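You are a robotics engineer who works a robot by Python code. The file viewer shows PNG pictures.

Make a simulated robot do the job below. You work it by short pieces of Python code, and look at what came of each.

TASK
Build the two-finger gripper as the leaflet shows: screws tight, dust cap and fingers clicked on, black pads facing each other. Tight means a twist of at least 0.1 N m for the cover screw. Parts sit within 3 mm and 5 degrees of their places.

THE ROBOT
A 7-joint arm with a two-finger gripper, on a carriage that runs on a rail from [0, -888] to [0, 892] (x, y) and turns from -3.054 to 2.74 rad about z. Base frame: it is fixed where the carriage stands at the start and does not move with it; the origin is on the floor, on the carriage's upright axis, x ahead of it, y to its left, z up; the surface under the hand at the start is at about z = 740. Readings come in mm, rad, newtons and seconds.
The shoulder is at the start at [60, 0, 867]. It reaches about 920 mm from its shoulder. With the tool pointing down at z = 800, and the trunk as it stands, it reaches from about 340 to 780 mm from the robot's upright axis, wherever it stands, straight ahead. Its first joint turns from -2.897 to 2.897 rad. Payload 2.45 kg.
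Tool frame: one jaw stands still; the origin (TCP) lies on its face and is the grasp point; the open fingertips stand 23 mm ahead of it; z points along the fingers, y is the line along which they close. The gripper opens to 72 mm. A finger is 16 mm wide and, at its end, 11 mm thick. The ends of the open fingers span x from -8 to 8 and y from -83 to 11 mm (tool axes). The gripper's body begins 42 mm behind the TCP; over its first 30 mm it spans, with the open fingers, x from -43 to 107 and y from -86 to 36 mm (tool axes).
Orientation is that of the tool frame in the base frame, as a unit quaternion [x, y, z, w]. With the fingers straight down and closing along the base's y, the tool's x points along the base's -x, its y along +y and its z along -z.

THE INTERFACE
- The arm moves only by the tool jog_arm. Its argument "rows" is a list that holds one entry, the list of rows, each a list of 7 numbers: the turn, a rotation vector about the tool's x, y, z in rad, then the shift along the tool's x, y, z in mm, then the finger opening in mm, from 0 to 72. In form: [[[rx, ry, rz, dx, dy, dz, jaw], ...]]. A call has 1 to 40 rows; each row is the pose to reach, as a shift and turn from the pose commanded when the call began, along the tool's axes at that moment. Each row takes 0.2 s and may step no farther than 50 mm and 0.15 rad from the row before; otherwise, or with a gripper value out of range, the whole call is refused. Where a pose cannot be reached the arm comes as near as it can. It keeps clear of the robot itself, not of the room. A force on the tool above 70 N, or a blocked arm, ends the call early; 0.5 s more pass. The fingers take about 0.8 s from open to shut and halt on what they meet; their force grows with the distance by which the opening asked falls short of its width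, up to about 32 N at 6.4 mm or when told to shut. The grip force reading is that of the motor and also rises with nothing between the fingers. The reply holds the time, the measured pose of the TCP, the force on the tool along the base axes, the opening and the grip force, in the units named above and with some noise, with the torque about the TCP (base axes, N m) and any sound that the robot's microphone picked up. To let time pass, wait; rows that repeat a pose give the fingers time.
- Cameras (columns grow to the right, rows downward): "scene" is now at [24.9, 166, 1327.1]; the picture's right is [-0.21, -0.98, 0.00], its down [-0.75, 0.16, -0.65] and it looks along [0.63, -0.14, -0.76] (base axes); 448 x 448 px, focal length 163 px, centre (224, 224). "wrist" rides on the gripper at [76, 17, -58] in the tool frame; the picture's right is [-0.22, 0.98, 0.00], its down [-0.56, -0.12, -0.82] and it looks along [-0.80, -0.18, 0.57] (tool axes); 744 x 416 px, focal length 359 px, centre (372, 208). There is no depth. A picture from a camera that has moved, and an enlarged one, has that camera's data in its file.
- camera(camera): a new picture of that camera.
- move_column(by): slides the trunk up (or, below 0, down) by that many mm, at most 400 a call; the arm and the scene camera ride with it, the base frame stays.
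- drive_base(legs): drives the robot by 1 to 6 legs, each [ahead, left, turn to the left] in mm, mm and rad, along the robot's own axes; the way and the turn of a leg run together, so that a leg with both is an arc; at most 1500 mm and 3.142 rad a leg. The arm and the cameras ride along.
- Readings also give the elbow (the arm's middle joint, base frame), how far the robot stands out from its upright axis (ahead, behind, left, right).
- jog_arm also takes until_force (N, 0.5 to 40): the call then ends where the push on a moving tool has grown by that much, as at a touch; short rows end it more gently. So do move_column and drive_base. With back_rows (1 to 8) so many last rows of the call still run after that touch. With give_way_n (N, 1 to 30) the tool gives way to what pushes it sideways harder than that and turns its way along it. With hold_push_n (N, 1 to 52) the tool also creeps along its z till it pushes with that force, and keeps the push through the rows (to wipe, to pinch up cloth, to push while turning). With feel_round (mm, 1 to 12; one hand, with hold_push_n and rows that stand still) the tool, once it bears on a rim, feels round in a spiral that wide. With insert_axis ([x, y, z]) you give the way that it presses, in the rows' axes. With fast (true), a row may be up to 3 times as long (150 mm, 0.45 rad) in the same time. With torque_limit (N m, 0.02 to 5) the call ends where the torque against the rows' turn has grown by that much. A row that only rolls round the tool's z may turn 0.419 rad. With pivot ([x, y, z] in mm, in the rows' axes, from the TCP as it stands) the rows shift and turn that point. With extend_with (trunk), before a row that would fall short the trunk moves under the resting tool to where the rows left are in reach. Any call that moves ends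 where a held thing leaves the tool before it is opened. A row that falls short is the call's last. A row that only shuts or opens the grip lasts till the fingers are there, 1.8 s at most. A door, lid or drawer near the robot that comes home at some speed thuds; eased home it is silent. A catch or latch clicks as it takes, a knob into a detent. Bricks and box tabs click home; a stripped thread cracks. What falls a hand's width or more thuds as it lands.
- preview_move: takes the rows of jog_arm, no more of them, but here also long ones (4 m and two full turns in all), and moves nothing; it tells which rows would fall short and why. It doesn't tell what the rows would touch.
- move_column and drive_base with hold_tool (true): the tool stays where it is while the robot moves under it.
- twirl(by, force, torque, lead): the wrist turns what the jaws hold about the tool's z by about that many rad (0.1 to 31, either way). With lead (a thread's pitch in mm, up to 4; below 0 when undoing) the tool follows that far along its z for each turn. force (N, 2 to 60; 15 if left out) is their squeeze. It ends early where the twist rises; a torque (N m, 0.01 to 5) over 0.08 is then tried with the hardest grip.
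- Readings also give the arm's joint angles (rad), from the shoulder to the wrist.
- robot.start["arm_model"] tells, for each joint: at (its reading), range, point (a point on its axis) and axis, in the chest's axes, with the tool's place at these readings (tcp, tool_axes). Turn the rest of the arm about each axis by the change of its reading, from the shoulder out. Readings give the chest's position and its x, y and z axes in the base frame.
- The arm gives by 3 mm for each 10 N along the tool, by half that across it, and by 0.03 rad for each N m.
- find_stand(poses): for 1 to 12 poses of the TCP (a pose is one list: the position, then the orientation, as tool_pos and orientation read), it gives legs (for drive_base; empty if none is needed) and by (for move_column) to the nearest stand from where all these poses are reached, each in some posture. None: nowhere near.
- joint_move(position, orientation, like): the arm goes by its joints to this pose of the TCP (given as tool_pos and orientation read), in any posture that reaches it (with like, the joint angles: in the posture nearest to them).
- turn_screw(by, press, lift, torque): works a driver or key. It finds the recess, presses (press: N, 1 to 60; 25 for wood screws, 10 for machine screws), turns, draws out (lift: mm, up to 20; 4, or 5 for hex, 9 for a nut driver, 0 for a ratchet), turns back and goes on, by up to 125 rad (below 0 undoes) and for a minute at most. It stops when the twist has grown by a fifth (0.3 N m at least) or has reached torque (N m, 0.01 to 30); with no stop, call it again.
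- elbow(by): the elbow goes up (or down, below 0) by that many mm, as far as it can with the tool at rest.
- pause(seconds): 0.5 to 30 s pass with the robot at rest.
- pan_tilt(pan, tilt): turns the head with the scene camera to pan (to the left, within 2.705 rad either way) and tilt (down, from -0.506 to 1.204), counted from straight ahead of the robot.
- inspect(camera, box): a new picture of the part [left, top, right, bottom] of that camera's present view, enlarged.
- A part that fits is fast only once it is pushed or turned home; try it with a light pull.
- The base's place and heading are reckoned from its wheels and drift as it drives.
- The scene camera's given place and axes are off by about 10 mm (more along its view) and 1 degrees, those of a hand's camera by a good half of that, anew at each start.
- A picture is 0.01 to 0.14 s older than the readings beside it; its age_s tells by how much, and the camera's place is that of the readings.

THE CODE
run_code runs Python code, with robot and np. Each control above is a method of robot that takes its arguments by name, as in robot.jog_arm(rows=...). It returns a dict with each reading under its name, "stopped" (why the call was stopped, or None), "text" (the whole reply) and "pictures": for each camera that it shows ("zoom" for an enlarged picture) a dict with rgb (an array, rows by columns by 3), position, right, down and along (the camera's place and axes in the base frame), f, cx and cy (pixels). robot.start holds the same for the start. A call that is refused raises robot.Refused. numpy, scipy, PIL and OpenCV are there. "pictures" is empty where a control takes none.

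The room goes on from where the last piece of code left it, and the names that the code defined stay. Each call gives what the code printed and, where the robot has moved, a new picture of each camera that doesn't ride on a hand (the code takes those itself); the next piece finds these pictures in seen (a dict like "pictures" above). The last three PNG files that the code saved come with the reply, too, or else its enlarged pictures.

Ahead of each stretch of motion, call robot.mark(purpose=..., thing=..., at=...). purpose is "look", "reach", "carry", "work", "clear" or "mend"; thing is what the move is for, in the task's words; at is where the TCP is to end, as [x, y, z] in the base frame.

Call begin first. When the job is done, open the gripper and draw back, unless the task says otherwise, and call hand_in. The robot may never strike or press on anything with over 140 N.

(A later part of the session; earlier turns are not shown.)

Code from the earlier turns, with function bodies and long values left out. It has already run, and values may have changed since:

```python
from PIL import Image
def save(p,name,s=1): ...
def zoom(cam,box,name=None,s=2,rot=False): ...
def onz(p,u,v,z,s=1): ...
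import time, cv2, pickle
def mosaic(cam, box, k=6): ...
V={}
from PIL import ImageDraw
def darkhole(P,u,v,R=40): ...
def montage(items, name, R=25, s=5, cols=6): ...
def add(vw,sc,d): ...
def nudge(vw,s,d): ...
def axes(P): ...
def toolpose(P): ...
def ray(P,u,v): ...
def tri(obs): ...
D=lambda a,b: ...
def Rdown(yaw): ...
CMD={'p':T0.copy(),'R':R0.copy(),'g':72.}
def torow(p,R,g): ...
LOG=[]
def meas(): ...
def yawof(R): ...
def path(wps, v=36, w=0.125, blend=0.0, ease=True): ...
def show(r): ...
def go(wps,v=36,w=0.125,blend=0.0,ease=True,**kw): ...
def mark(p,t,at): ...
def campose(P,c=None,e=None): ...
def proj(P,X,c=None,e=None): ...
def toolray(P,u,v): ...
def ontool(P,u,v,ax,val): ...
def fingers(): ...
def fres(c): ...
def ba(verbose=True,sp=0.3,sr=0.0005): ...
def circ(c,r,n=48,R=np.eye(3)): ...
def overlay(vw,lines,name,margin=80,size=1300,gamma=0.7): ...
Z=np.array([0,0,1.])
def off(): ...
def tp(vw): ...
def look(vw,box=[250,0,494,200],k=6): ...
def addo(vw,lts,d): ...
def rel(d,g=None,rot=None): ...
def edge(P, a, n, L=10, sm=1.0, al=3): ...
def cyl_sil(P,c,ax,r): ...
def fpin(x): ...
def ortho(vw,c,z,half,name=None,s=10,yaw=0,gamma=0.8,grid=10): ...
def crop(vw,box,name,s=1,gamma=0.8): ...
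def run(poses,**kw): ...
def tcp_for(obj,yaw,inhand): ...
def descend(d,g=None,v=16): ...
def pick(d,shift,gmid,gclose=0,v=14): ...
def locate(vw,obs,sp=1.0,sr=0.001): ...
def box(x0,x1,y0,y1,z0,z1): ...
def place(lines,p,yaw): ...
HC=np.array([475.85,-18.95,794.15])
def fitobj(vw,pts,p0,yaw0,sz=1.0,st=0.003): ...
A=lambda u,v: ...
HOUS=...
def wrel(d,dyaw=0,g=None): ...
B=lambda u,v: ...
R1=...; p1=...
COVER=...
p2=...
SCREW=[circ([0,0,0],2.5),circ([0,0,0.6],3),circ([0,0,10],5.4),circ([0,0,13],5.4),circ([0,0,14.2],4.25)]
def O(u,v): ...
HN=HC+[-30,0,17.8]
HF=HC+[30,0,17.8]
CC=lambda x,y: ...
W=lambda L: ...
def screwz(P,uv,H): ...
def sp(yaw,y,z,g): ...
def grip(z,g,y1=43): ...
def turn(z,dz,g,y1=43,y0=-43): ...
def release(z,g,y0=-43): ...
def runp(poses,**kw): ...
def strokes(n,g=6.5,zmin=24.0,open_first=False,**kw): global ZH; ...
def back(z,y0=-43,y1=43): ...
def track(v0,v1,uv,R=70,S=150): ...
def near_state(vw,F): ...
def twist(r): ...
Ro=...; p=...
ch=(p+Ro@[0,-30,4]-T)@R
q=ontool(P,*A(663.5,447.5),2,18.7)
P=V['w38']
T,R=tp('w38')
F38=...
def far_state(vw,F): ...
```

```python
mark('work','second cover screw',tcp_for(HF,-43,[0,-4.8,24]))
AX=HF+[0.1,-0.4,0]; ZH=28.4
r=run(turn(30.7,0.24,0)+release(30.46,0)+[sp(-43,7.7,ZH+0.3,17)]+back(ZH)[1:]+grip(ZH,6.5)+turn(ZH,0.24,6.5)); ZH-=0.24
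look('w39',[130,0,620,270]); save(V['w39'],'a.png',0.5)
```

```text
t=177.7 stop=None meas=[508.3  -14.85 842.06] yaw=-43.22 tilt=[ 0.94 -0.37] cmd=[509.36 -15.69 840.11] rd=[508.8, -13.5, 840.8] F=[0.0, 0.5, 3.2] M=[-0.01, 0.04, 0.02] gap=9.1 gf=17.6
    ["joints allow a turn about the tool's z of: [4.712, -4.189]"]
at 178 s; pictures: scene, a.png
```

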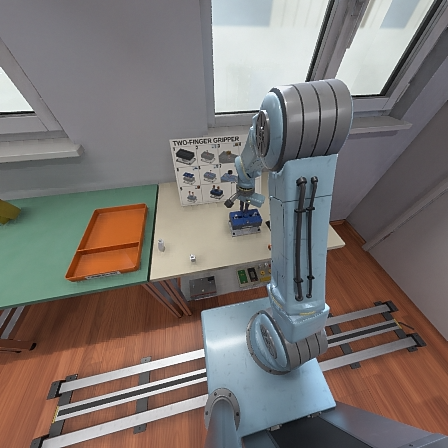

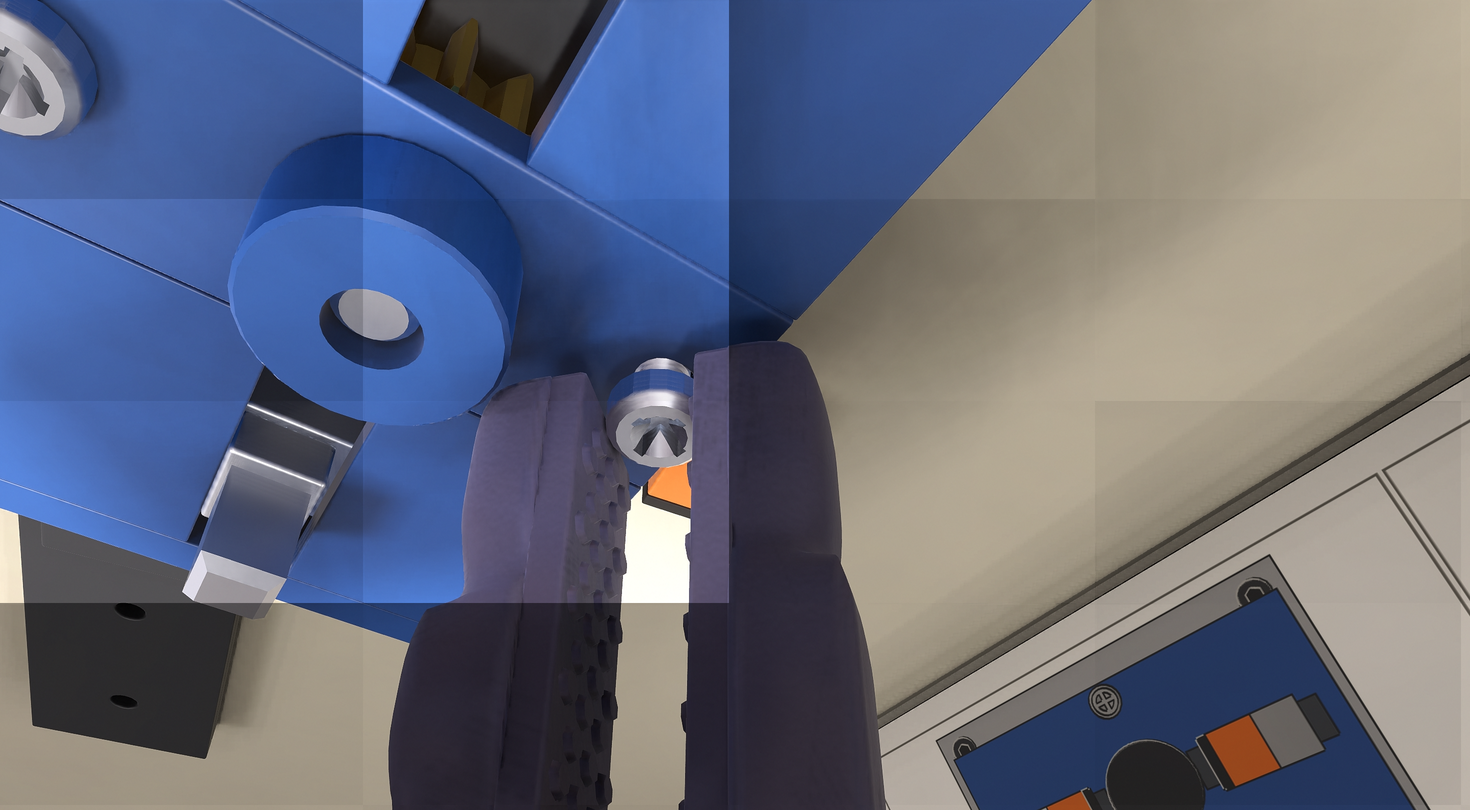

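```python
F39={'k1':A(130,611),'k2':A(124,701.5),'K1':A(206,759),'K2':A(32,725),'post':A(227,594),'boss':A(372,329),'sf':A(794,320),'sl':A(527,164),'sl2':A(187,543),'head':A(659,436)}
def far_state2(vw,F):
    T,R=locate(vw,[(k,F[k]) for k in ['k1','k2','K1','K2']]+[(p1+R1@[0,0,33.4],F['post'])])
    p,Ro=fitobj(vw,[((0,0,15.1),F['boss']),((14.7,-35.85,4),F['sf']),((14.7,-6,4),F['sl']),((-56,6,4),F['sl2'])],HC+14.6*Z,90,0.2,0.001)
    print('cover',p-HC,'head',screwz(V[vw],F['head'],HF),'HF in tool',(HF-T)@R)
far_state2('w39',F39)
ZH-=0.8
for i in range(8):
    r=strokes(2,open_first=True,zmin=24.0)
    if r['stopped'] or np.linalg.norm(r['force'])>10 or not 8.3<r['finger_gap']<11.5 or twist(r)>0.09: break
    AX=AX+np.r_[np.array(r['force'][:2])*0.04,0]
look('w40',[130,0,620,270]); save(V['w40'],'a.png',0.5); print(i,AX-HF,ZH)
F={k:track('w39','w40',F39[k])[0] for k in F39}; far_state2('w40',F)
```

```text
w39 e [ 1.11 -0.85 -1.53 -2.77 -0.25  0.25] res [ 0.44  0.36  0.1   0.   -1.47 -0.25  0.79  0.74  0.34 -1.91]
obj [477.12 -19.48 808.78] tilt mrad [-0.71  0.28] yaw 89.89 res [ 2.71 -0.53  3.99  2.62 -6.5   0.34  0.49 -3.19]
cover [ 1.27 -0.53 14.63] head [0.11 0.06 9.17] HF in tool [ 0.58 -4.67 28.78]
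t=185.9 stop=None meas=[508.41 -16.23 837.95] yaw=-43.21 tilt=[ 2.69 -3.59] cmd=[509.36 -15.69 838.83] rd=[507.6, -13.5, 837.8] F=[1.4, -1.3, 1.0] M=[-0.06, 0.01, 0.04] gap=9.7 gf=18.3
    ["joints allow a turn about the tool's z of: [4.712, -4.189]"]
t=194.7 stop=None meas=[509.22 -14.73 838.15] yaw=-43.21 tilt=[ 1.18 -0.04] cmd=[509.42 -15.75 838.35] rd=[508.5, -13.5, 837.0] F=[0.8, 0.1, 0.0] M=[-0.02, 0.01, -0.06] gap=10.1 gf=18.1
    ["joints allow a turn about the tool's z of: [4.712, -4.189]"]
t=203.4 stop=None meas=[509.87 -13.69 838.46] yaw=-43.50 tilt=[ 2.48 -0.76] cmd=[509.45 -15.74 837.87] rd=[506.8, -13.7, 836.6] F=[3.6, -1.6, 0.8] M=[0.0, -0.09, -0.01] gap=9.6 gf=17.2
    ["joints allow a turn about the tool's z of: [4.712, -4.189]"]
t=211.4 stop=None meas=[509.37 -14.8  836.97] yaw=-43.34 tilt=[-2.32  0.49] cmd=[509.59 -15.81 837.39] rd=[507.5, -13.0, 837.2] F=[3.0, 0.2, 0.2] M=[0.01, -0.01, 0.04] gap=9.6 gf=16.8
    ["joints allow a turn about the tool's z of: [4.712, -4.189]"]
t=219.9 stop=None meas=[508.7  -14.43 836.51] yaw=-43.22 tilt=[ 4.57 -3.29] cmd=[509.71 -15.8  836.91] rd=[507.9, -13.4, 836.8] F=[1.7, -0.5, 0.2] M=[-0.01, -0.09, -0.04] gap=9.6 gf=18.3
    ["joints allow a turn about the tool's z of: [4.712, -4.189]"]
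t=228.0 stop=None meas=[509.75 -14.37 836.22] yaw=-43.20 tilt=[ 1.49 -0.9 ] cmd=[509.78 -15.82 836.43] rd=[508.4, -13.4, 836.5] F=[2.1, -1.3, -0.7] M=[0.0, -0.11, 0.06] gap=9.9 gf=17.6
    ["joints allow a turn about the tool's z of: [4.712, -4.189]"]
t=236.2 stop=None meas=[510.3  -14.2  835.91] yaw=-43.09 tilt=[ 0.25 -4.64] cmd=[509.86 -15.87 835.95] rd=[507.9, -13.1, 834.8] F=[-2.2, -0.3, 0.5] M=[-0.01, 0.04, 0.03] gap=9.7 gf=15.7
    ["joints allow a turn about the tool's z of: [4.712, -4.189]"]
t=244.9 stop=None meas=[508.68 -14.74 837.62] yaw=-42.99 tilt=[3.18 0.3 ] cmd=[509.78 -15.88 835.95] rd=[507.8, -13.2, 835.1] F=[-3.6, 1.1, 2.8] M=[0.03, 0.06, -0.02] gap=9.7 gf=17.4
    ["joints allow a turn about the tool's z of: [4.712, -4.189]"]
7 [ 0.37 -0.54  0.  ] 24.0
w40 e [ 0.74 -1.01 -1.73 -1.94  0.39  0.1 ] res [ 0.22  0.08 -0.34 -0.06 -1.09 -0.72  0.91  1.15  0.54 -1.24]
obj [476.66 -17.42 810.23] tilt mrad [0.19 3.06] yaw 91.32 res [  8.46  -8.64 -20.98  32.69  -0.84 -27.97  15.77   4.82]
cover [ 0.81  1.53 16.08] head [-0.29 -0.17  5.45] HF in tool [ 0.57 -4.69 24.04]
at 245 s; pictures: scene, a.png
```

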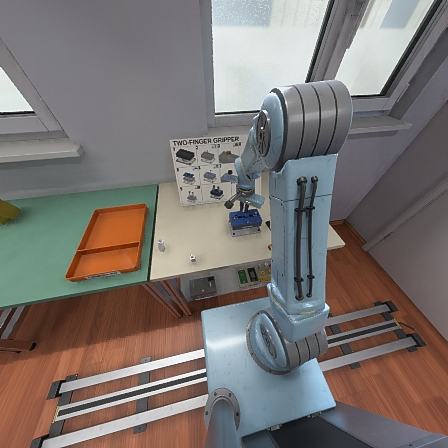

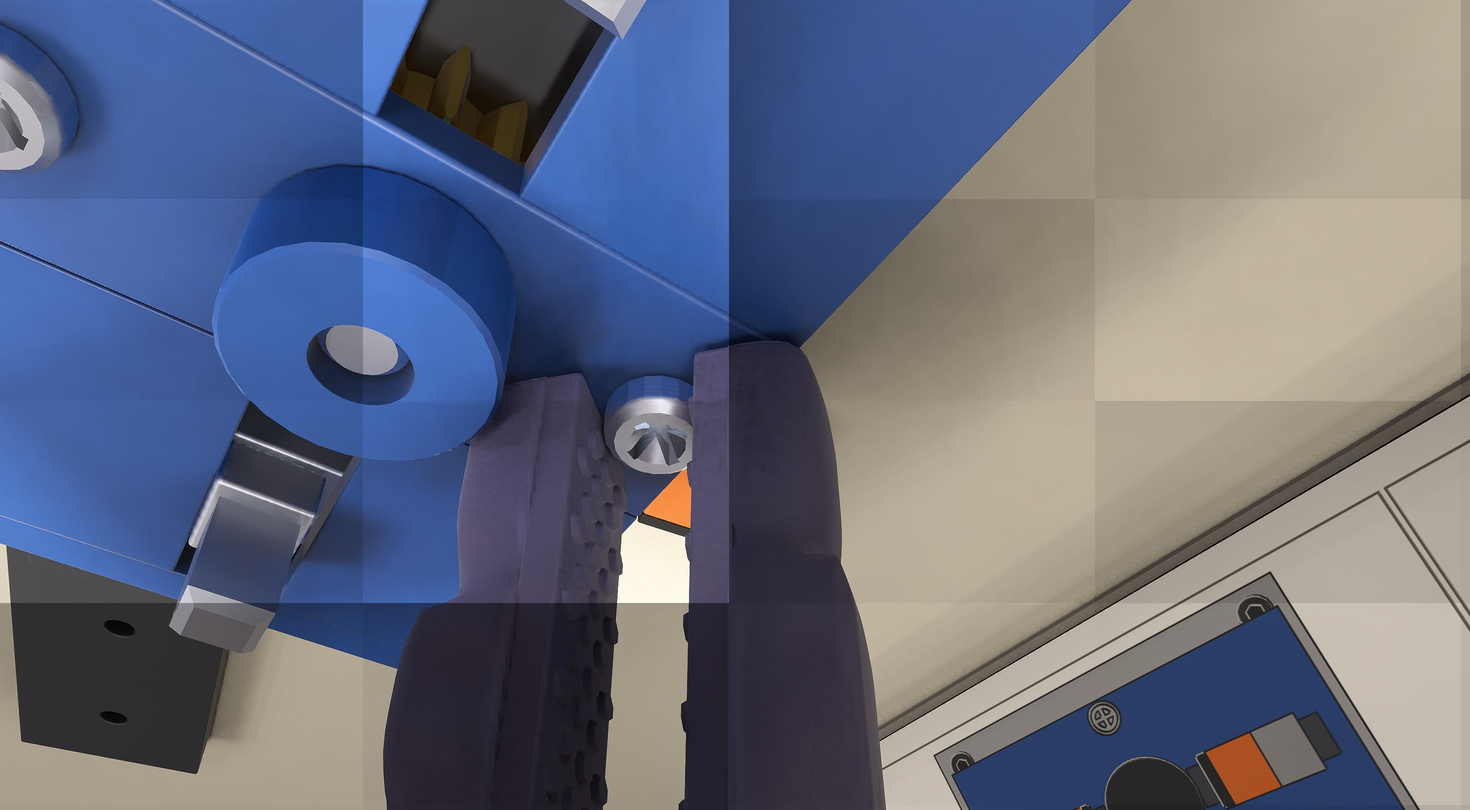

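```python
def far_state2(vw,F):
    T,R=locate(vw,[(k,F[k]) for k in ['k1','k2','K1','K2']]+[(p1+R1@[0,0,33.4],F['post'])])
    p,Ro=fitobj(vw,[((0,0,15.1),F['boss']),((14.7,6,4),F['sl0']),((14.7,-6,4),F['sl']),((-56,6,4),F['sl2'])],HC+14.6*Z,90,0.2,0.001)
    print('cover',p-HC,'boss in tool',(p-T)@R,'head',screwz(V[vw],F['head'],HF),'HF in tool',(HF-T)@R)
F40=dict(F); F40['sl0']=np.array(A(375,118)); del F40['sf']; F40['boss']=np.array(A(360.5,364.5)); F40['sl']=np.array(A(521,197.5));F40['sl2']=np.array(A(172,571))
far_state2('w40',F40)
montage([('w40',k,uv) for k,uv in F40.items()],'a.png',120,1,5)
```

```text
w40 e [ 0.74 -1.01 -1.73 -1.94  0.39  0.1 ] res [ 0.22  0.08 -0.34 -0.06 -1.09 -0.72  0.91  1.15  0.54 -1.24]
obj [476.95 -19.44 808.96] tilt mrad [ 0.09 -0.11] yaw 89.82 res [ 1.26  1.93  6.48 -0.07 -8.15 -2.47 -0.04 -0.13]
cover [ 1.1  -0.49 14.81] boss in tool [ 21.39 -24.76  26.96] head [-0.29 -0.17  5.45] HF in tool [ 0.57 -4.69 24.04]
at 245 s; pictures: a.png
```

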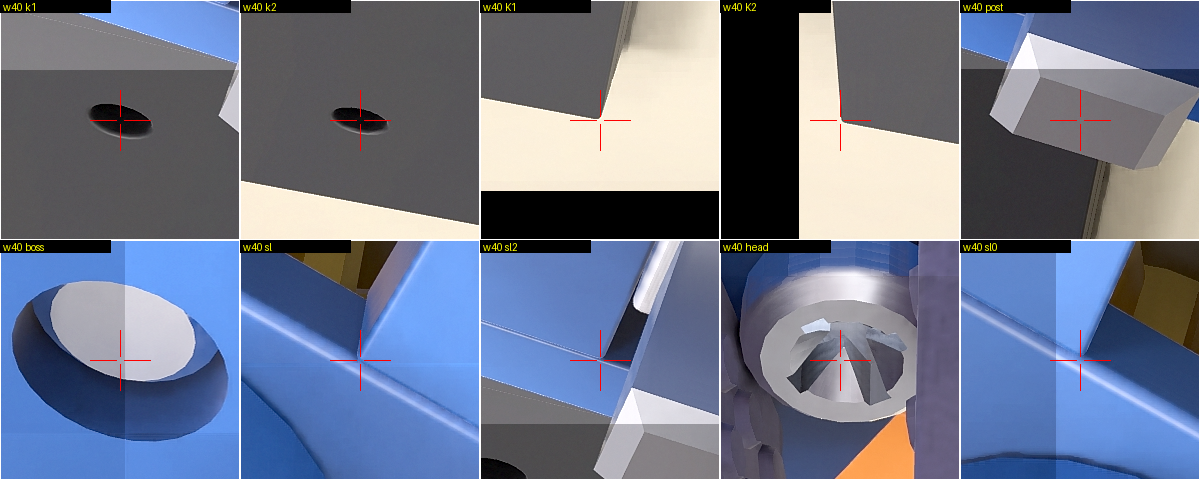

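```python
mark('mend','cover',CMD['p']+CMD['R']@[3.2,1,-1.5])
r=run([rel([0,0,-1.2],6.5),rel([0,0,-1.2],16),rel([0.5,1,-1.5],22.5),rel([1.8,1,-1.5],22.5),rel([3.2,1,-1.5],22.5)])
look('w41',[130,0,620,270]); save(V['w41'],'a.png',0.5)
F={k:track('w40','w41',F40[k])[0] for k in F40}; far_state2('w41',F)
```

```text
t=246.3 stop=None meas=[509.26 -12.92 837.37] yaw=-42.89 tilt=[ 2.65 -0.75] cmd=[508.12 -12.97 837.45] rd=[507.4, -10.5, 836.3] F=[0.9, 0.3, 0.1] M=[-0.05, 0.02, 0.0] gap=22.8 gf=0.0
    ["joints allow a turn about the tool's z of: [4.712, -4.189]"]
w41 e [-0.09 -1.38 -1.05 -1.77  0.65 -2.61] res [ 1.89  2.12 -0.84 -0.52 -0.73 -0.91 -0.48  0.23  0.66 -1.61]
obj [476.36 -19.14 808.85] tilt mrad [1.02 0.34] yaw 90.77 res [-5.25 -5.    8.77  3.59 -4.33 -2.62  0.29  4.98]
cover [ 0.51 -0.19 14.7 ] boss in tool [ 20.77 -25.62  27.49] head [-0.5  -0.28  5.88] HF in tool [-0.67 -5.36 24.45]
at 246 s; pictures: scene, a.png
```

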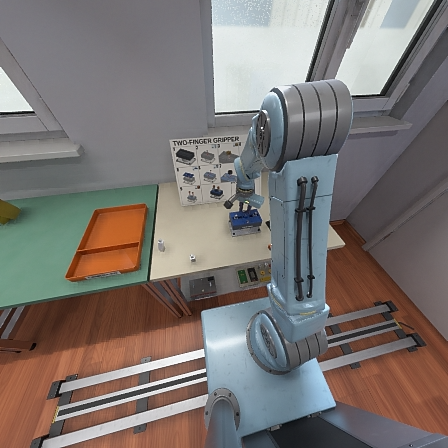

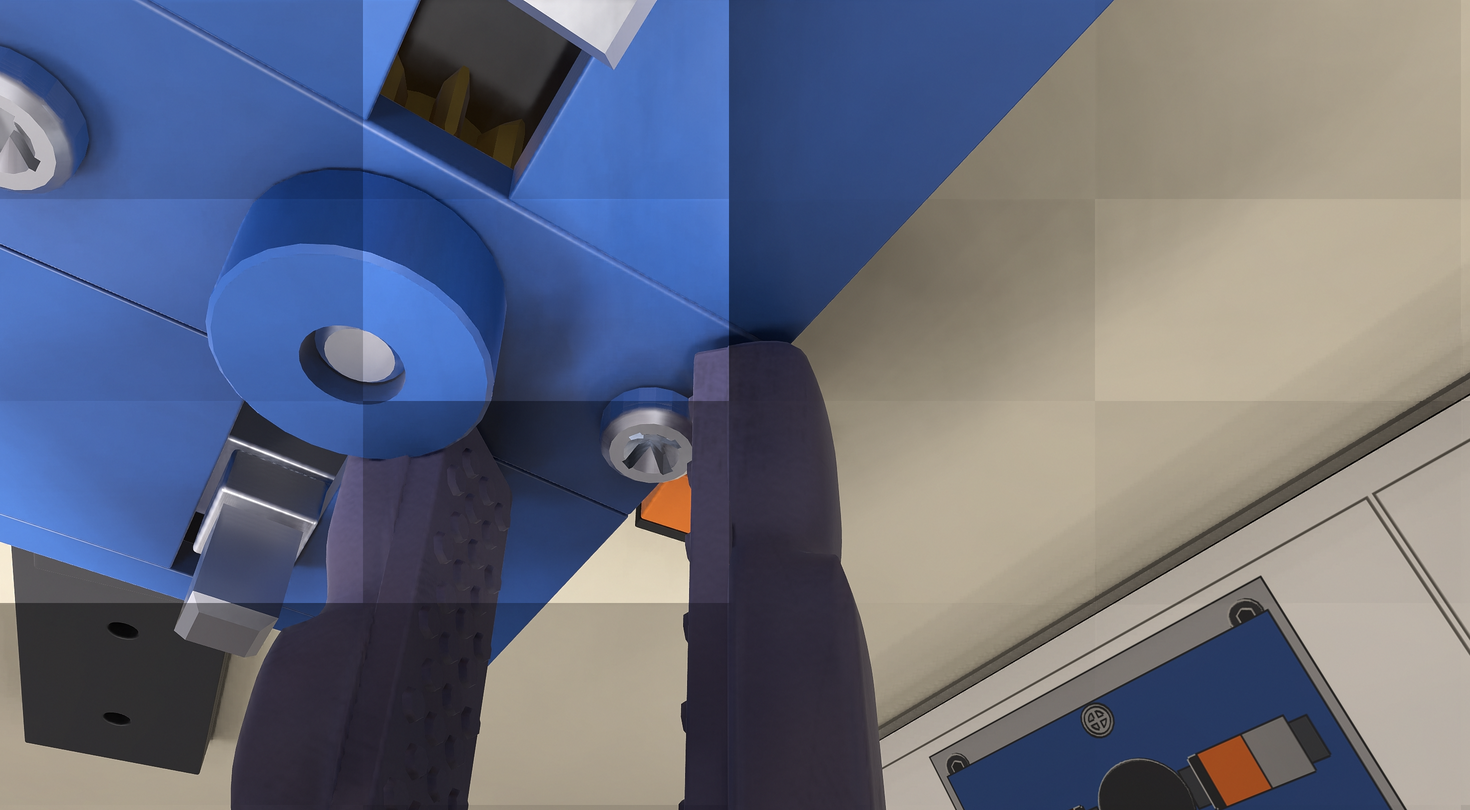

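```python
F['boss']=np.array(A(352.5,364.5)); F['sl0']=np.array(A(364.5,122)); F['sl']=np.array(A(510.5,199.5)); F['sl2']=np.array(A(168,569)); F['head']=np.array(A(651.5,453))
far_state2('w41',F); F41=dict(F)
print('near screw',screwz(V['w41'],A(1,136),HN))
V['s41']=mosaic('scene',[205,180,280,255],6); overlay('s41',place([COVER[1]],HC+14.4*Z,90)+HOUS[6:7],'b.png',15,1300)
```

```text
w41 e [-0.09 -1.38 -1.05 -1.77  0.65 -2.61] res [ 1.89  2.12 -0.84 -0.52 -0.73 -0.91 -0.48  0.23  0.66 -1.61]
obj [476.   -19.18 808.76] tilt mrad [ 0.4  -0.02] yaw 89.84 res [-0.4   3.14  7.91 -1.83 -7.96 -2.22 -0.1   1.5 ]
cover [ 0.15 -0.23 14.61] boss in tool [ 21.01 -25.9   27.59] head [-0.23 -0.13  5.92] HF in tool [-0.67 -5.36 24.45]
near screw [ 1.23 -0.34  4.42]
b.png s41 origin 131 157 scale 5.7018
at 246 s; pictures: b.png
```

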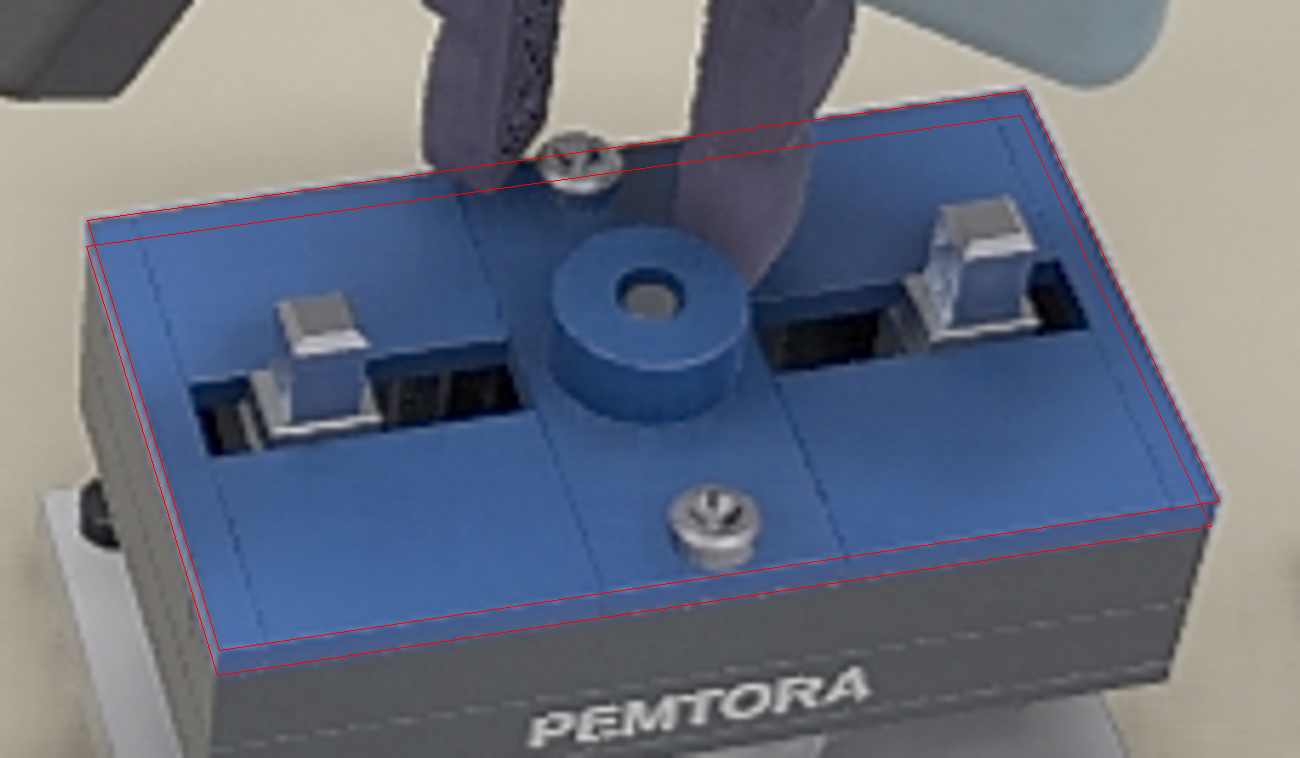

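```python
mark('work','second cover screw',tcp_for(HF,0,[0,-4.8,24.6]))
ZH=24.7
for i in range(5):
    r=strokes(1,g=0,open_first=(i>0),zmin=24.6,torque_limit=0.17); print('twist',twist(r))
    if r['stopped'] or np.linalg.norm(r['force'])>12 or not 8<r['finger_gap']<11.5 or twist(r)>0.08: break
look('w42',[130,0,620,270]); save(V['w42'],'a.png',0.5)
```

```text
t=250.2 stop=None meas=[509.31 -14.94 835.95] yaw=-43.15 tilt=[ 1.66 -2.77] cmd=[509.63 -15.84 836.55] rd=[508.8, -14.4, 834.5] F=[1.0, -3.7, 0.3] M=[-0.13, 0.05, 0.03] gap=8.9 gf=31.9
    ["joints allow a turn about the tool's z of: [4.712, -4.189]"]
twist 0.014
t=254.6 stop=None meas=[509.85 -15.43 836.48] yaw=-43.15 tilt=[ 0.41 -0.9 ] cmd=[509.63 -15.84 836.55] rd=[507.9, -14.4, 835.9] F=[-2.2, -2.6, -0.1] M=[-0.11, 0.04, 0.0] gap=9.0 gf=32.2
    ["joints allow a turn about the tool's z of: [4.712, -4.189]"]
twist -0.001
t=259.4 stop=None meas=[508.93 -15.73 835.37] yaw=-42.64 tilt=[ 2.34 -2.54] cmd=[509.63 -15.84 836.55] rd=[509.0, -14.3, 834.8] F=[1.4, -0.6, -0.1] M=[-0.08, -0.02, 0.07] gap=10.2 gf=31.7
    ["joints allow a turn about the tool's z of: [4.712, -4.189]"]
twist 0.063
t=264.6 stop=None meas=[508.73 -15.61 835.86] yaw=-42.99 tilt=[ 2.37 -0.79] cmd=[509.63 -15.84 836.55] rd=[509.0, -13.5, 836.0] F=[1.5, -0.9, -0.2] M=[-0.01, 0.01, 0.02] gap=9.5 gf=31.9
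    ["joints allow a turn about the tool's z of: [4.712, -4.189]"]
twist 0.012
t=269.3 stop=None meas=[509.94 -15.03 835.72] yaw=-42.95 tilt=[ 1.77 -5.25] cmd=[509.63 -15.84 836.55] rd=[509.4, -13.8, 836.0] F=[-0.1, -1.9, 0.4] M=[-0.04, 0.01, 0.04] gap=9.5 gf=32.3
    ["joints allow a turn about the tool's z of: [4.712, -4.189]"]
twist 0.034
at 269 s; pictures: scene, a.png
```

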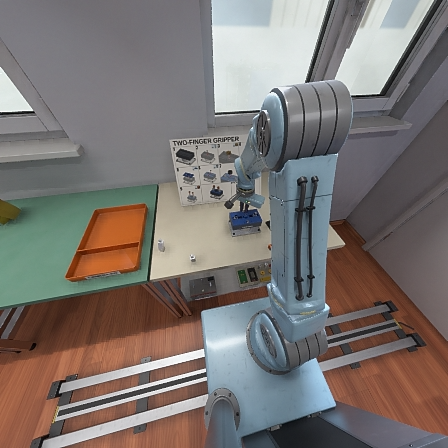

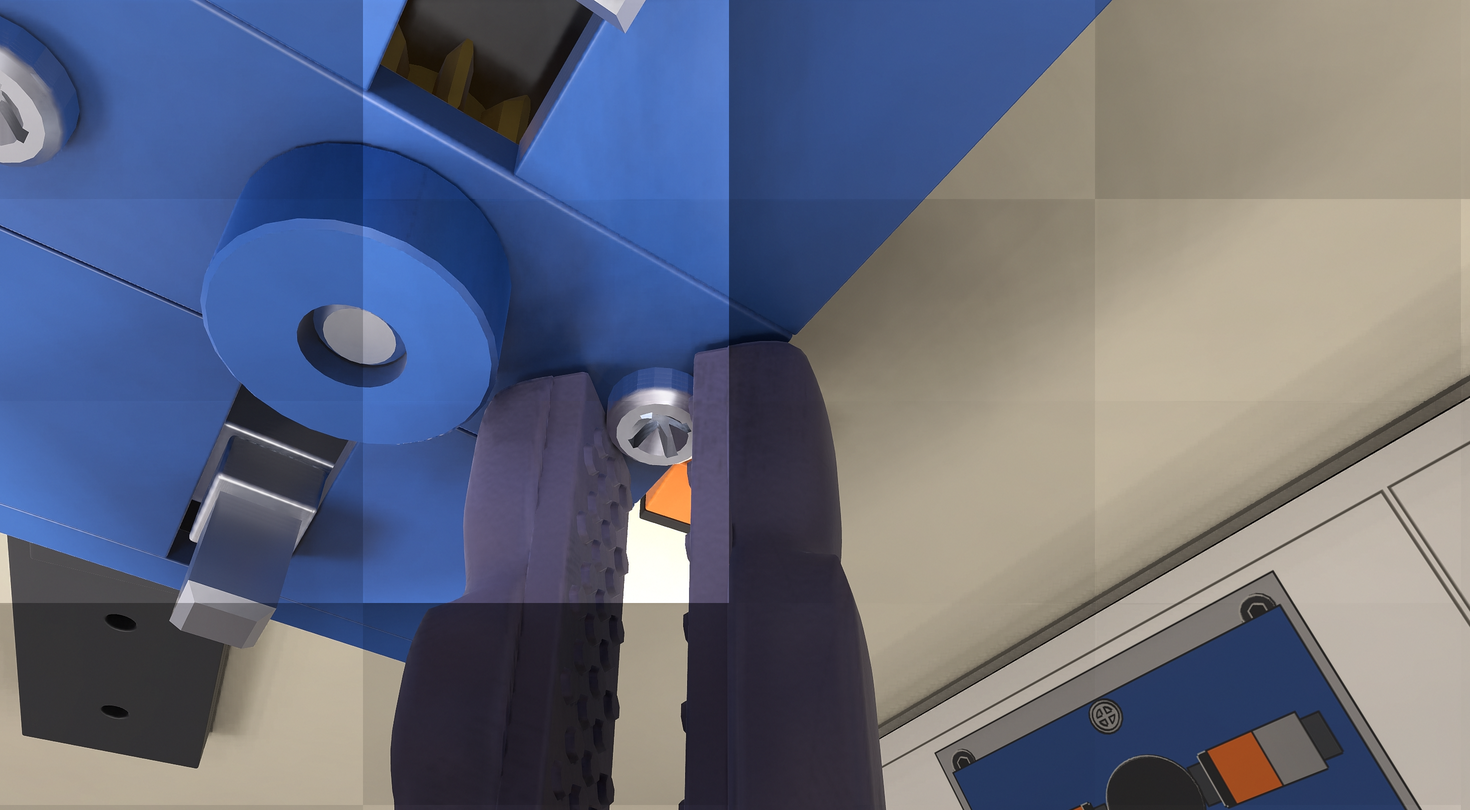

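```python
F={k:track('w40','w42',F40[k])[0] for k in F40}; F['boss']=np.array(A(352,346)); F['head']=np.array(A(658.5,434.5)); far_state2('w42',F); F42=dict(F)
def heads(items,name):
    ims=[]
    for vw,uv,z in items:
        c=onz(V[vw],*uv,z); im=ortho(vw,c,z,8,None,s=26,grid=0); ImageDraw.Draw(im).text((5,5),vw,fill=(255,255,0)); ims.append(np.array(im))
    Image.fromarray(np.hstack(ims)).save(name)
heads([('w39',F39['head'],HF[2]+9.3),('w40',F40['head'],HF[2]+5.6),('w41',F41['head'],HF[2]+5.6),('w42',F['head'],HF[2]+5)],'a.png')
for l in LOG[-5:]: print([k for k in l[0] if k not in robot.start])
```

```text
w42 e [  0.71  -1.54  -1.24  -2.26 -20.24  -8.1 ] res [ 61.49  -9.85 -15.02   2.44 -11.05  -1.89 -13.28   6.31 -33.58   3.47]
obj [478.02 -18.43 808.43] tilt mrad [ 1.09 -0.93] yaw 90.28 res [ 7.83  6.67  2.91  0.41 -7.9  -7.97 -4.36  2.97]
cover [ 2.17  0.52 14.28] boss in tool [ 23.79 -24.11  26.36] head [1.17 0.69 5.89] HF in tool [ 3.15 -5.33 23.46]
["joints allow a turn about the tool's z of"]
["joints allow a turn about the tool's z of"]
["joints allow a turn about the tool's z of"]
["joints allow a turn about the tool's z of"]
["joints allow a turn about the tool's z of"]
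at 269 s; pictures: a.png
```

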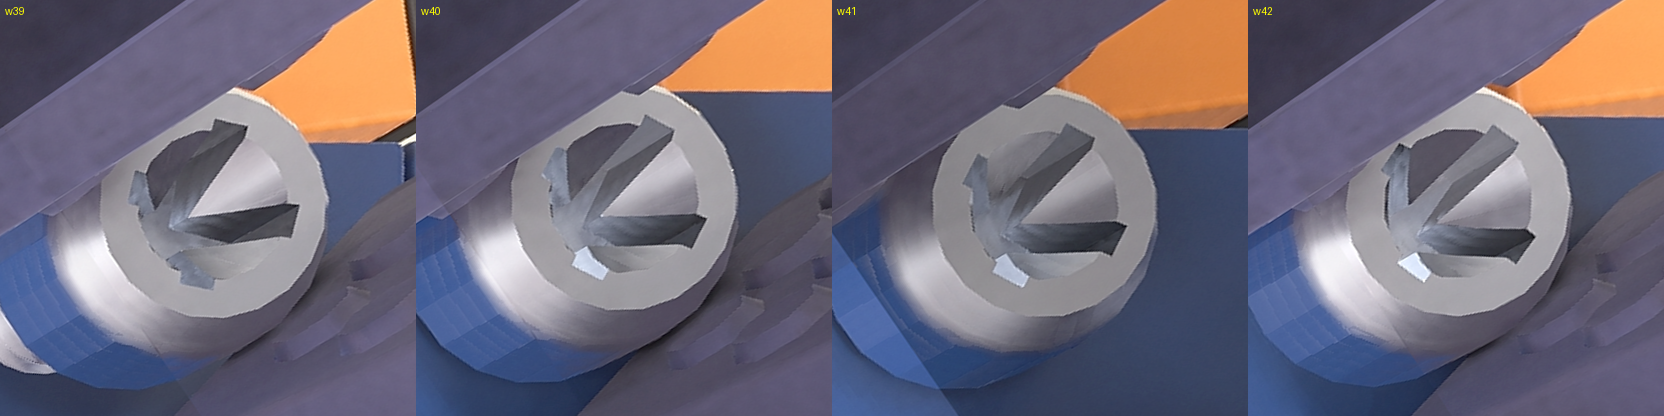

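```python
F42['k1']=np.array(A(121,622)); far_state2('w42',F42)
for vw,FF in [('w39',F39),('w40',F40),('w41',F41),('w42',F42)]:
    for k,RR in [('k1',40),('k2',34)]:
        c,ax=darkhole(V[vw],*FF[k],RR); print(vw,k,c-FF[k],np.array(ax))
V['s42']=mosaic('scene',[205,180,280,255],6)
a=[cv2.resize(V[v]['rgb'][165:265,205:285],None,fx=9,fy=9,interpolation=cv2.INTER_CUBIC) for v in ['s41','s42']]
Image.fromarray(np.hstack(a)).save('a.png')
crop('w42',[950,620,1700,1000],'b.png',2,0.6)
```

```text
w42 e [-0.37 -1.79 -0.19 -1.9   0.42  0.38] res [-0.47  0.18 -0.12  0.27 -0.76 -0.64  0.93  0.71  0.49 -1.15]
obj [475.95 -18.87 808.84] tilt mrad [ 0.36 -0.45] yaw 90.77 res [ 4.13  3.62  5.07  0.86 -8.33 -5.09 -1.72  0.43]
cover [ 0.1   0.08 14.69] boss in tool [ 23.44 -24.22  26.76] head [-0.32 -0.19  4.95] HF in tool [ 1.48 -3.93 23.69]
w39 k1 [0.58 0.46] [29.88 63.56]
w39 k2 [0.1  0.21] [22.76 55.58]
w40 k1 [0.39 0.52] [29.28 64.36]
w40 k2 [0.03 0.28] [22.42 56.33]
w41 k1 [3.3 4. ] [28.78 63.86]
w41 k2 [-0.1   0.37] [22.17 55.64]
w42 k1 [-0.42  0.97] [29.23 65.41]
w42 k2 [-0.07  0.45] [22.32 56.62]
at 269 s; pictures: a.png, b.png
```

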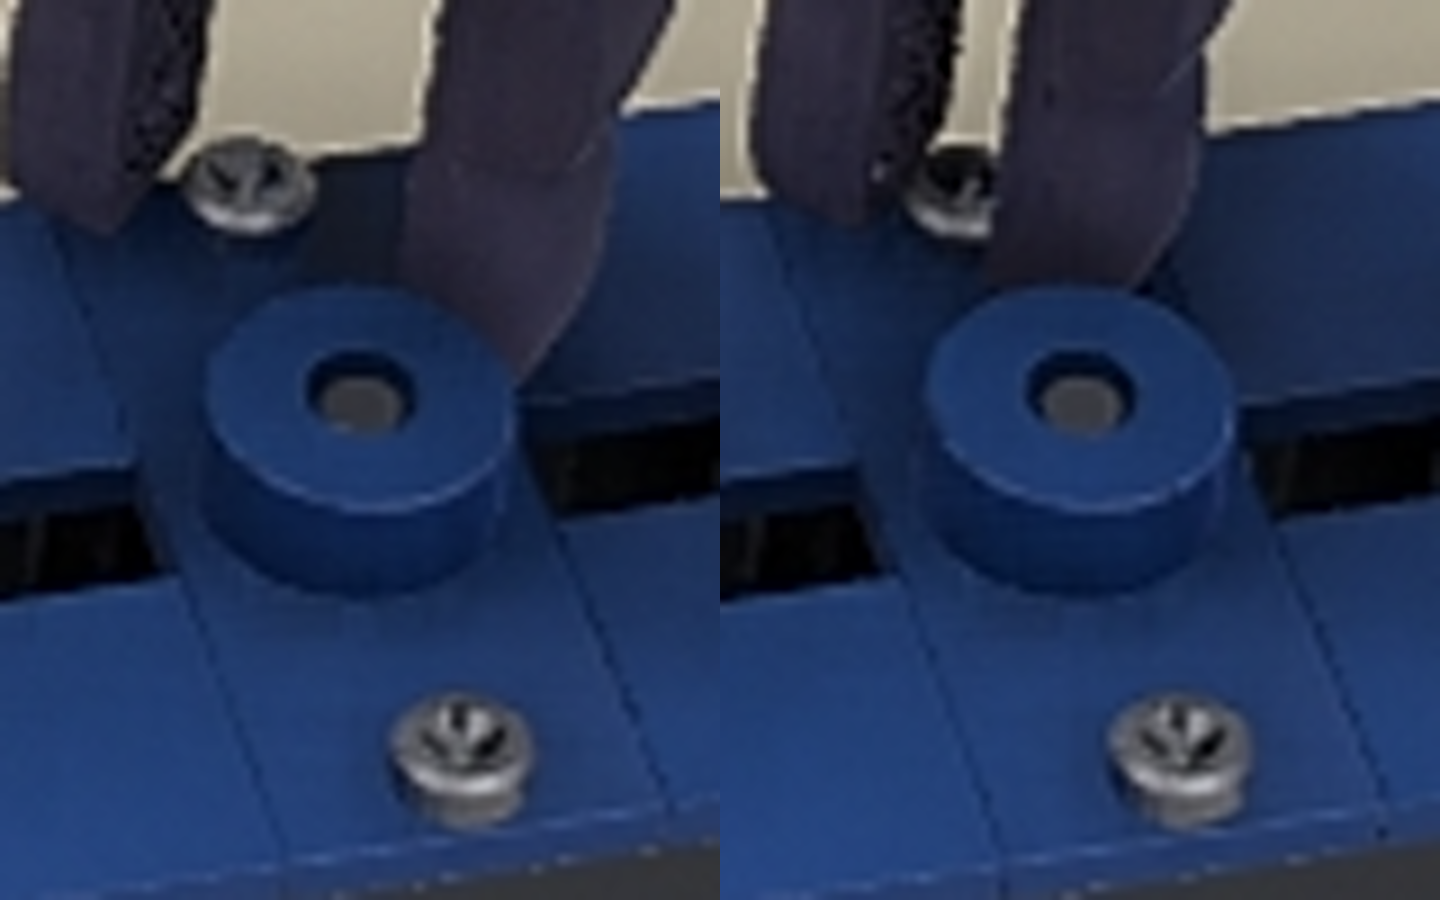

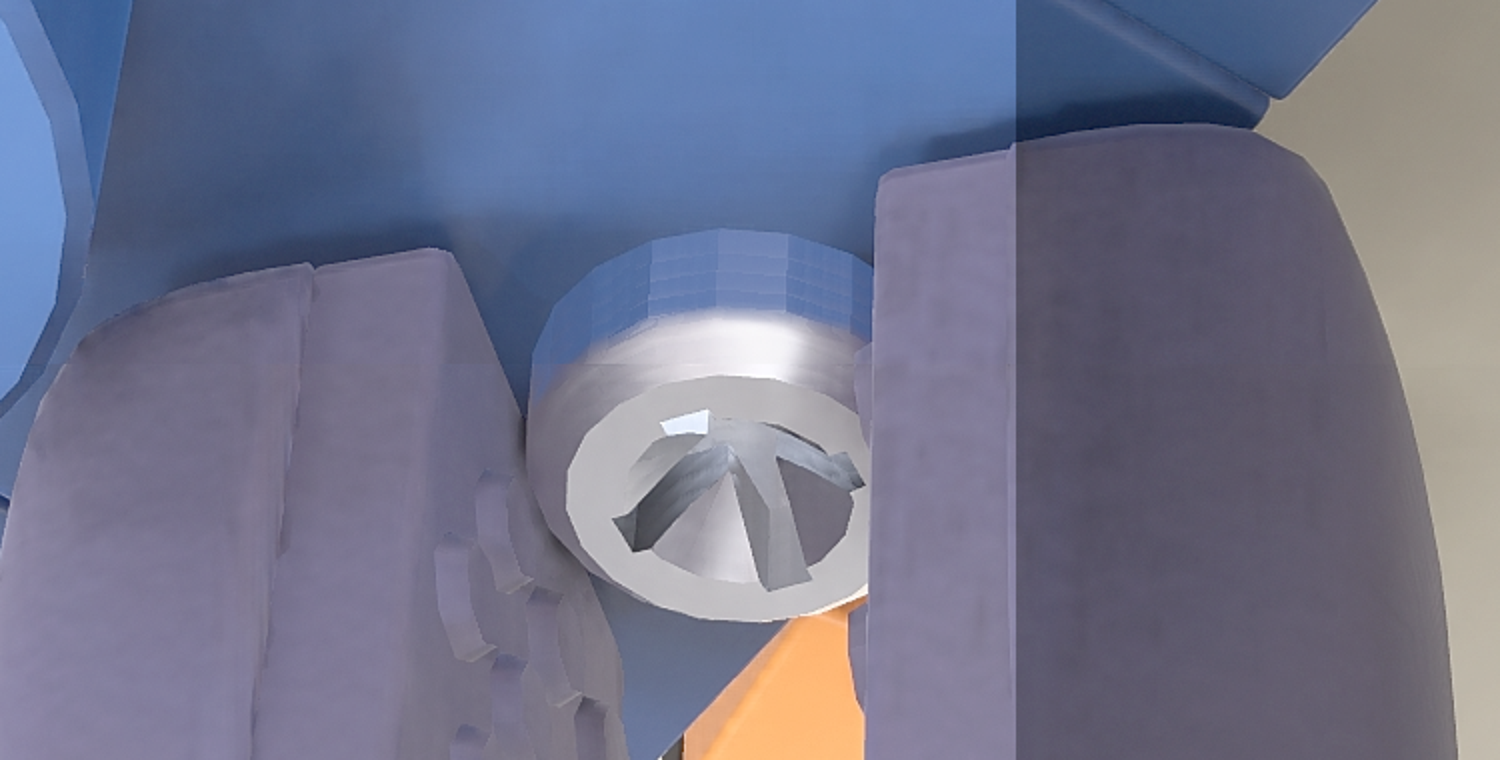

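```python
ZH=24.0; AX=AX+[-0.1,0.0,0]
r=run(release(24.6,0)[1:]+back(24.6)+grip(ZH,0))
look('w43',[130,0,620,270])
r=run([sp(43-a,4.8,ZH,0) for a in np.arange(4,44,5)],torque_limit=0.12); print('twist',twist(r))
look('w44',[130,0,620,270])
crop('w43',[950,620,1700,1000],'a.png',1.6,0.6); crop('w44',[950,620,1700,1000],'b.png',1.6,0.6)
```

```text
t=272.1 stop=None meas=[503.25 -15.79 836.84] yaw=42.89 tilt=[-1.79 -0.96] cmd=[502.58 -15.69 835.95] rd=[500.9, -14.4, 835.2] F=[1.5, -0.8, 0.8] M=[-0.02, -0.03, -0.02] gap=9.5 gf=31.3
    ["joints allow a turn about the tool's z of: [6.283, -2.618]"]
t=273.5 stop=stopped in row 5: the torque grew by the amount asked; the commanded pose is now the measured one meas=[505.   -13.58 835.94] yaw=28.39 tilt=[ 4.49 -4.52] cmd=[505.79 -14.71 835.95] rd=[503.1, -13.4, 834.6] F=[0.6, -0.9, -0.4] M=[-0.04, -0.06, 0.02] gap=9.5 gf=32.0
    ["joints allow a turn about the tool's z of: [5.934, -2.967]", 'stopped in row 5: the torque grew by the amount asked; the commanded pose is now the measured one']
   CMD-> [503.79 -15.3  835.95] 29.000000000000004
twist 0.02
at 273 s; pictures: scene, a.png, b.png
```

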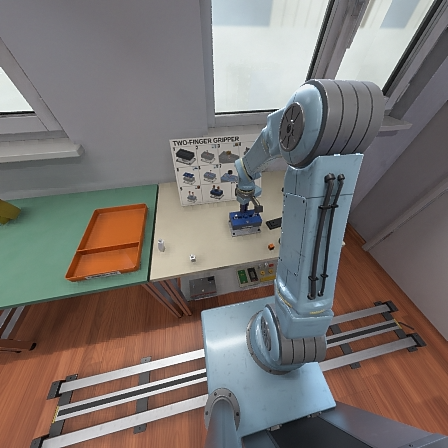

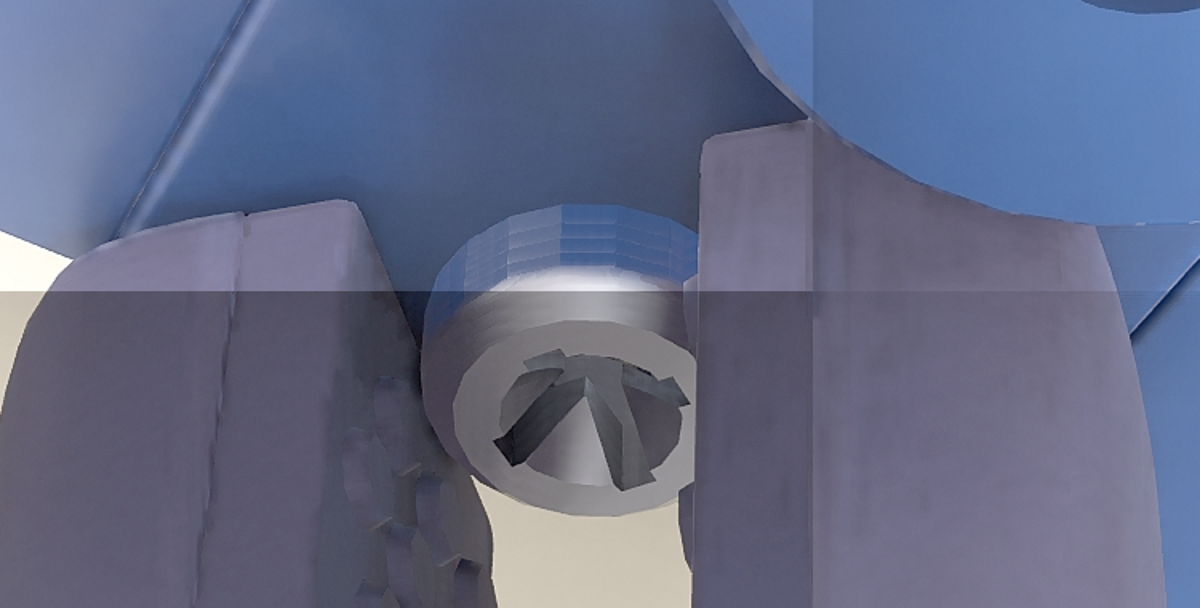

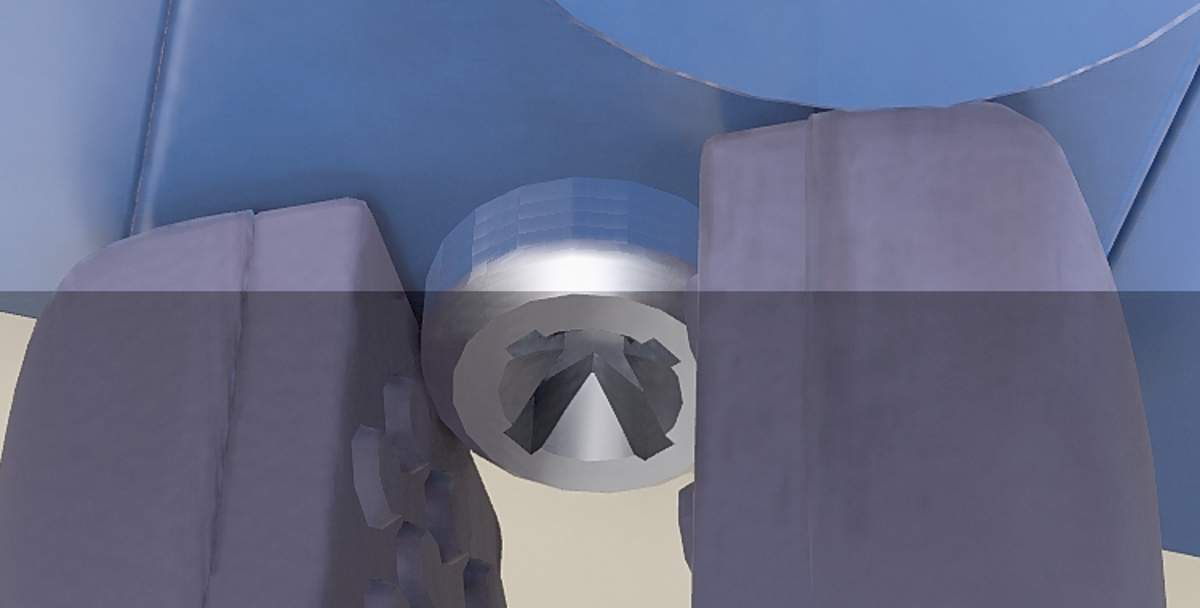

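```python
h43=np.array([950+591/1.6,620+419/1.6]); h44=np.array([950+591/1.6,620+393.5/1.6])
print(ontool(V['w43'],*h43,2,19.2),ontool(V['w44'],*h44,2,19.2))
q=ontool(V['w44'],*h44,2,19.5)
CMD['R']=Rdown(28.4); CMD['p']=tcp_for(AX,28.4,[q[0],-4.6,24.3])
rows=[sp(27,3.2,24.0,0),sp(24,1.5,23.7,0)]+[sp(a,0.7,23.6,0) for a in [19,12,4,-4,-11,-16]]
r=run(rows); print('twist',twist(r),'F tool',np.array(r['force'])@CMD['R'])
look('w45',[130,0,620,270]); crop('w45',[950,620,1700,1000],'a.png',1.6,0.6)
```

```text
[ 0.22 -4.55 19.2 ] [ 1.3  -4.26 19.2 ]
t=275.3 stop=None meas=[505.8  -13.79 836.17] yaw=-15.32 tilt=[3.34 1.62] cmd=[506.31 -18.82 835.55] rd=[504.7, -13.5, 836.6] F=[0.8, 9.0, 2.2] M=[0.16, 0.0, 0.18] gap=8.8 gf=31.8
    ["joints allow a turn about the tool's z of: [5.236, -3.665]"]
twist 0.188 F tool [ 1.71  8.87 -2.2 ]
at 275 s; pictures: scene, a.png
```

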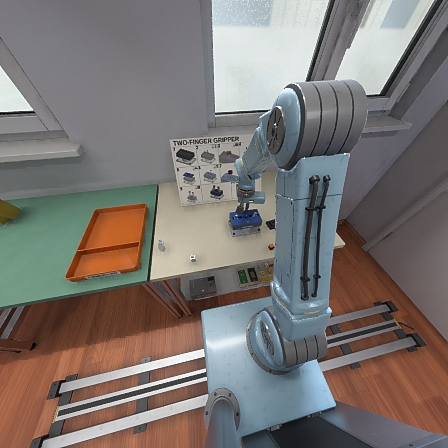

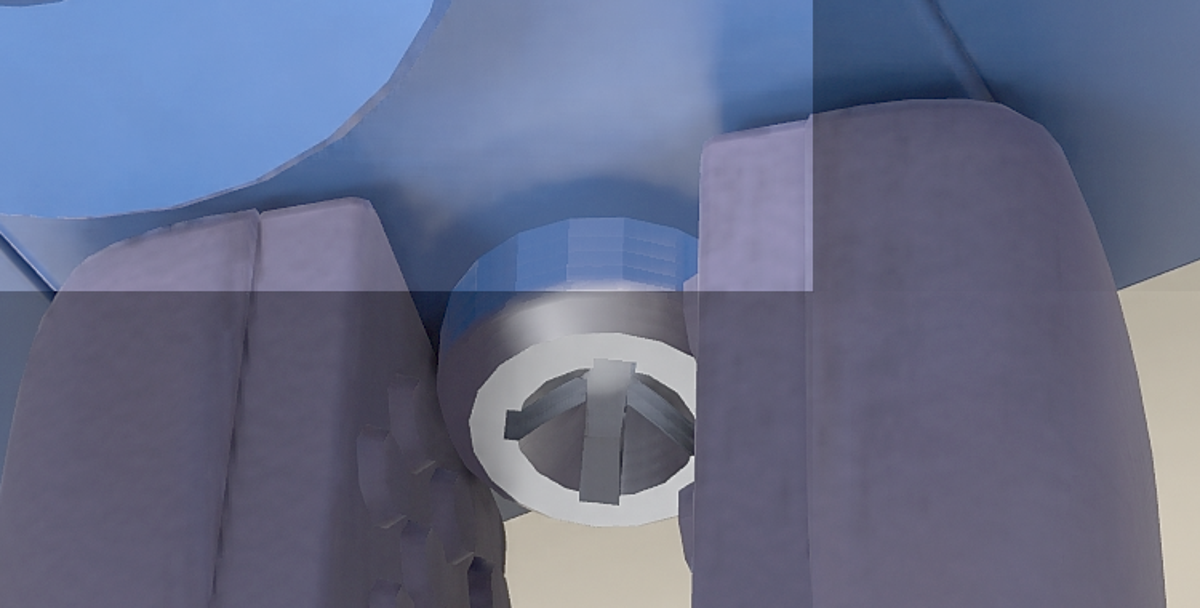

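```python
h45=np.array([950+608/1.6,620+430/1.6])
heads([('w42',F42['head'],HF[2]+5),('w43',h43,HF[2]+5),('w44',h44,HF[2]+5),('w45',h45,HF[2]+5)],'b.png')
AXF=AX.copy()
mark('clear','second cover screw',sp(-10,8,46,18)[0])
run([sp(-15.4,4.8,24.3,0),sp(-15.4,4.8,24.3,13.5),sp(-15,7.7,27,17.5),sp(-13,8,36,18),sp(-8,8,46,18)])
AX=HN+[0.4,-0.5,0]; ZH=24.4
mark('reach','cover screw',sp(43,5,ZH,0)[0])
r=run(path([sp(38,8.2,46,18),sp(43,8.2,36,18)+(10,),sp(43,8.2,ZH,17.5)+(8,)],v=25,blend=0.6)+grip(ZH,0))
look('w46',[130,0,620,270]); crop('w46',[950,620,1700,1000],'a.png',1.6,0.6)
```

```text
t=277.1 stop=None meas=[508.03  -8.87 858.77] yaw=-8.40 tilt=[ 0.6  -0.84] cmd=[507.24 -11.57 857.95] rd=[506.4, -9.9, 857.3] F=[0.2, 0.3, -0.2] M=[0.02, 0.0, 0.01] gap=18.0 gf=0.1
    ["joints allow a turn about the tool's z of: [5.411, -3.491]"]
t=280.3 stop=None meas=[443.28 -15.09 836.26] yaw=42.67 tilt=[ 8.22 -5.13] cmd=[442.7  -15.65 836.35] rd=[442.0, -14.1, 836.3] F=[2.9, -2.2, 0.1] M=[0.01, 0.0, 0.03] gap=9.2 gf=31.8
    ["joints allow a turn about the tool's z of: [6.283, -2.793]"]
at 280 s; pictures: scene, b.png, a.png
```

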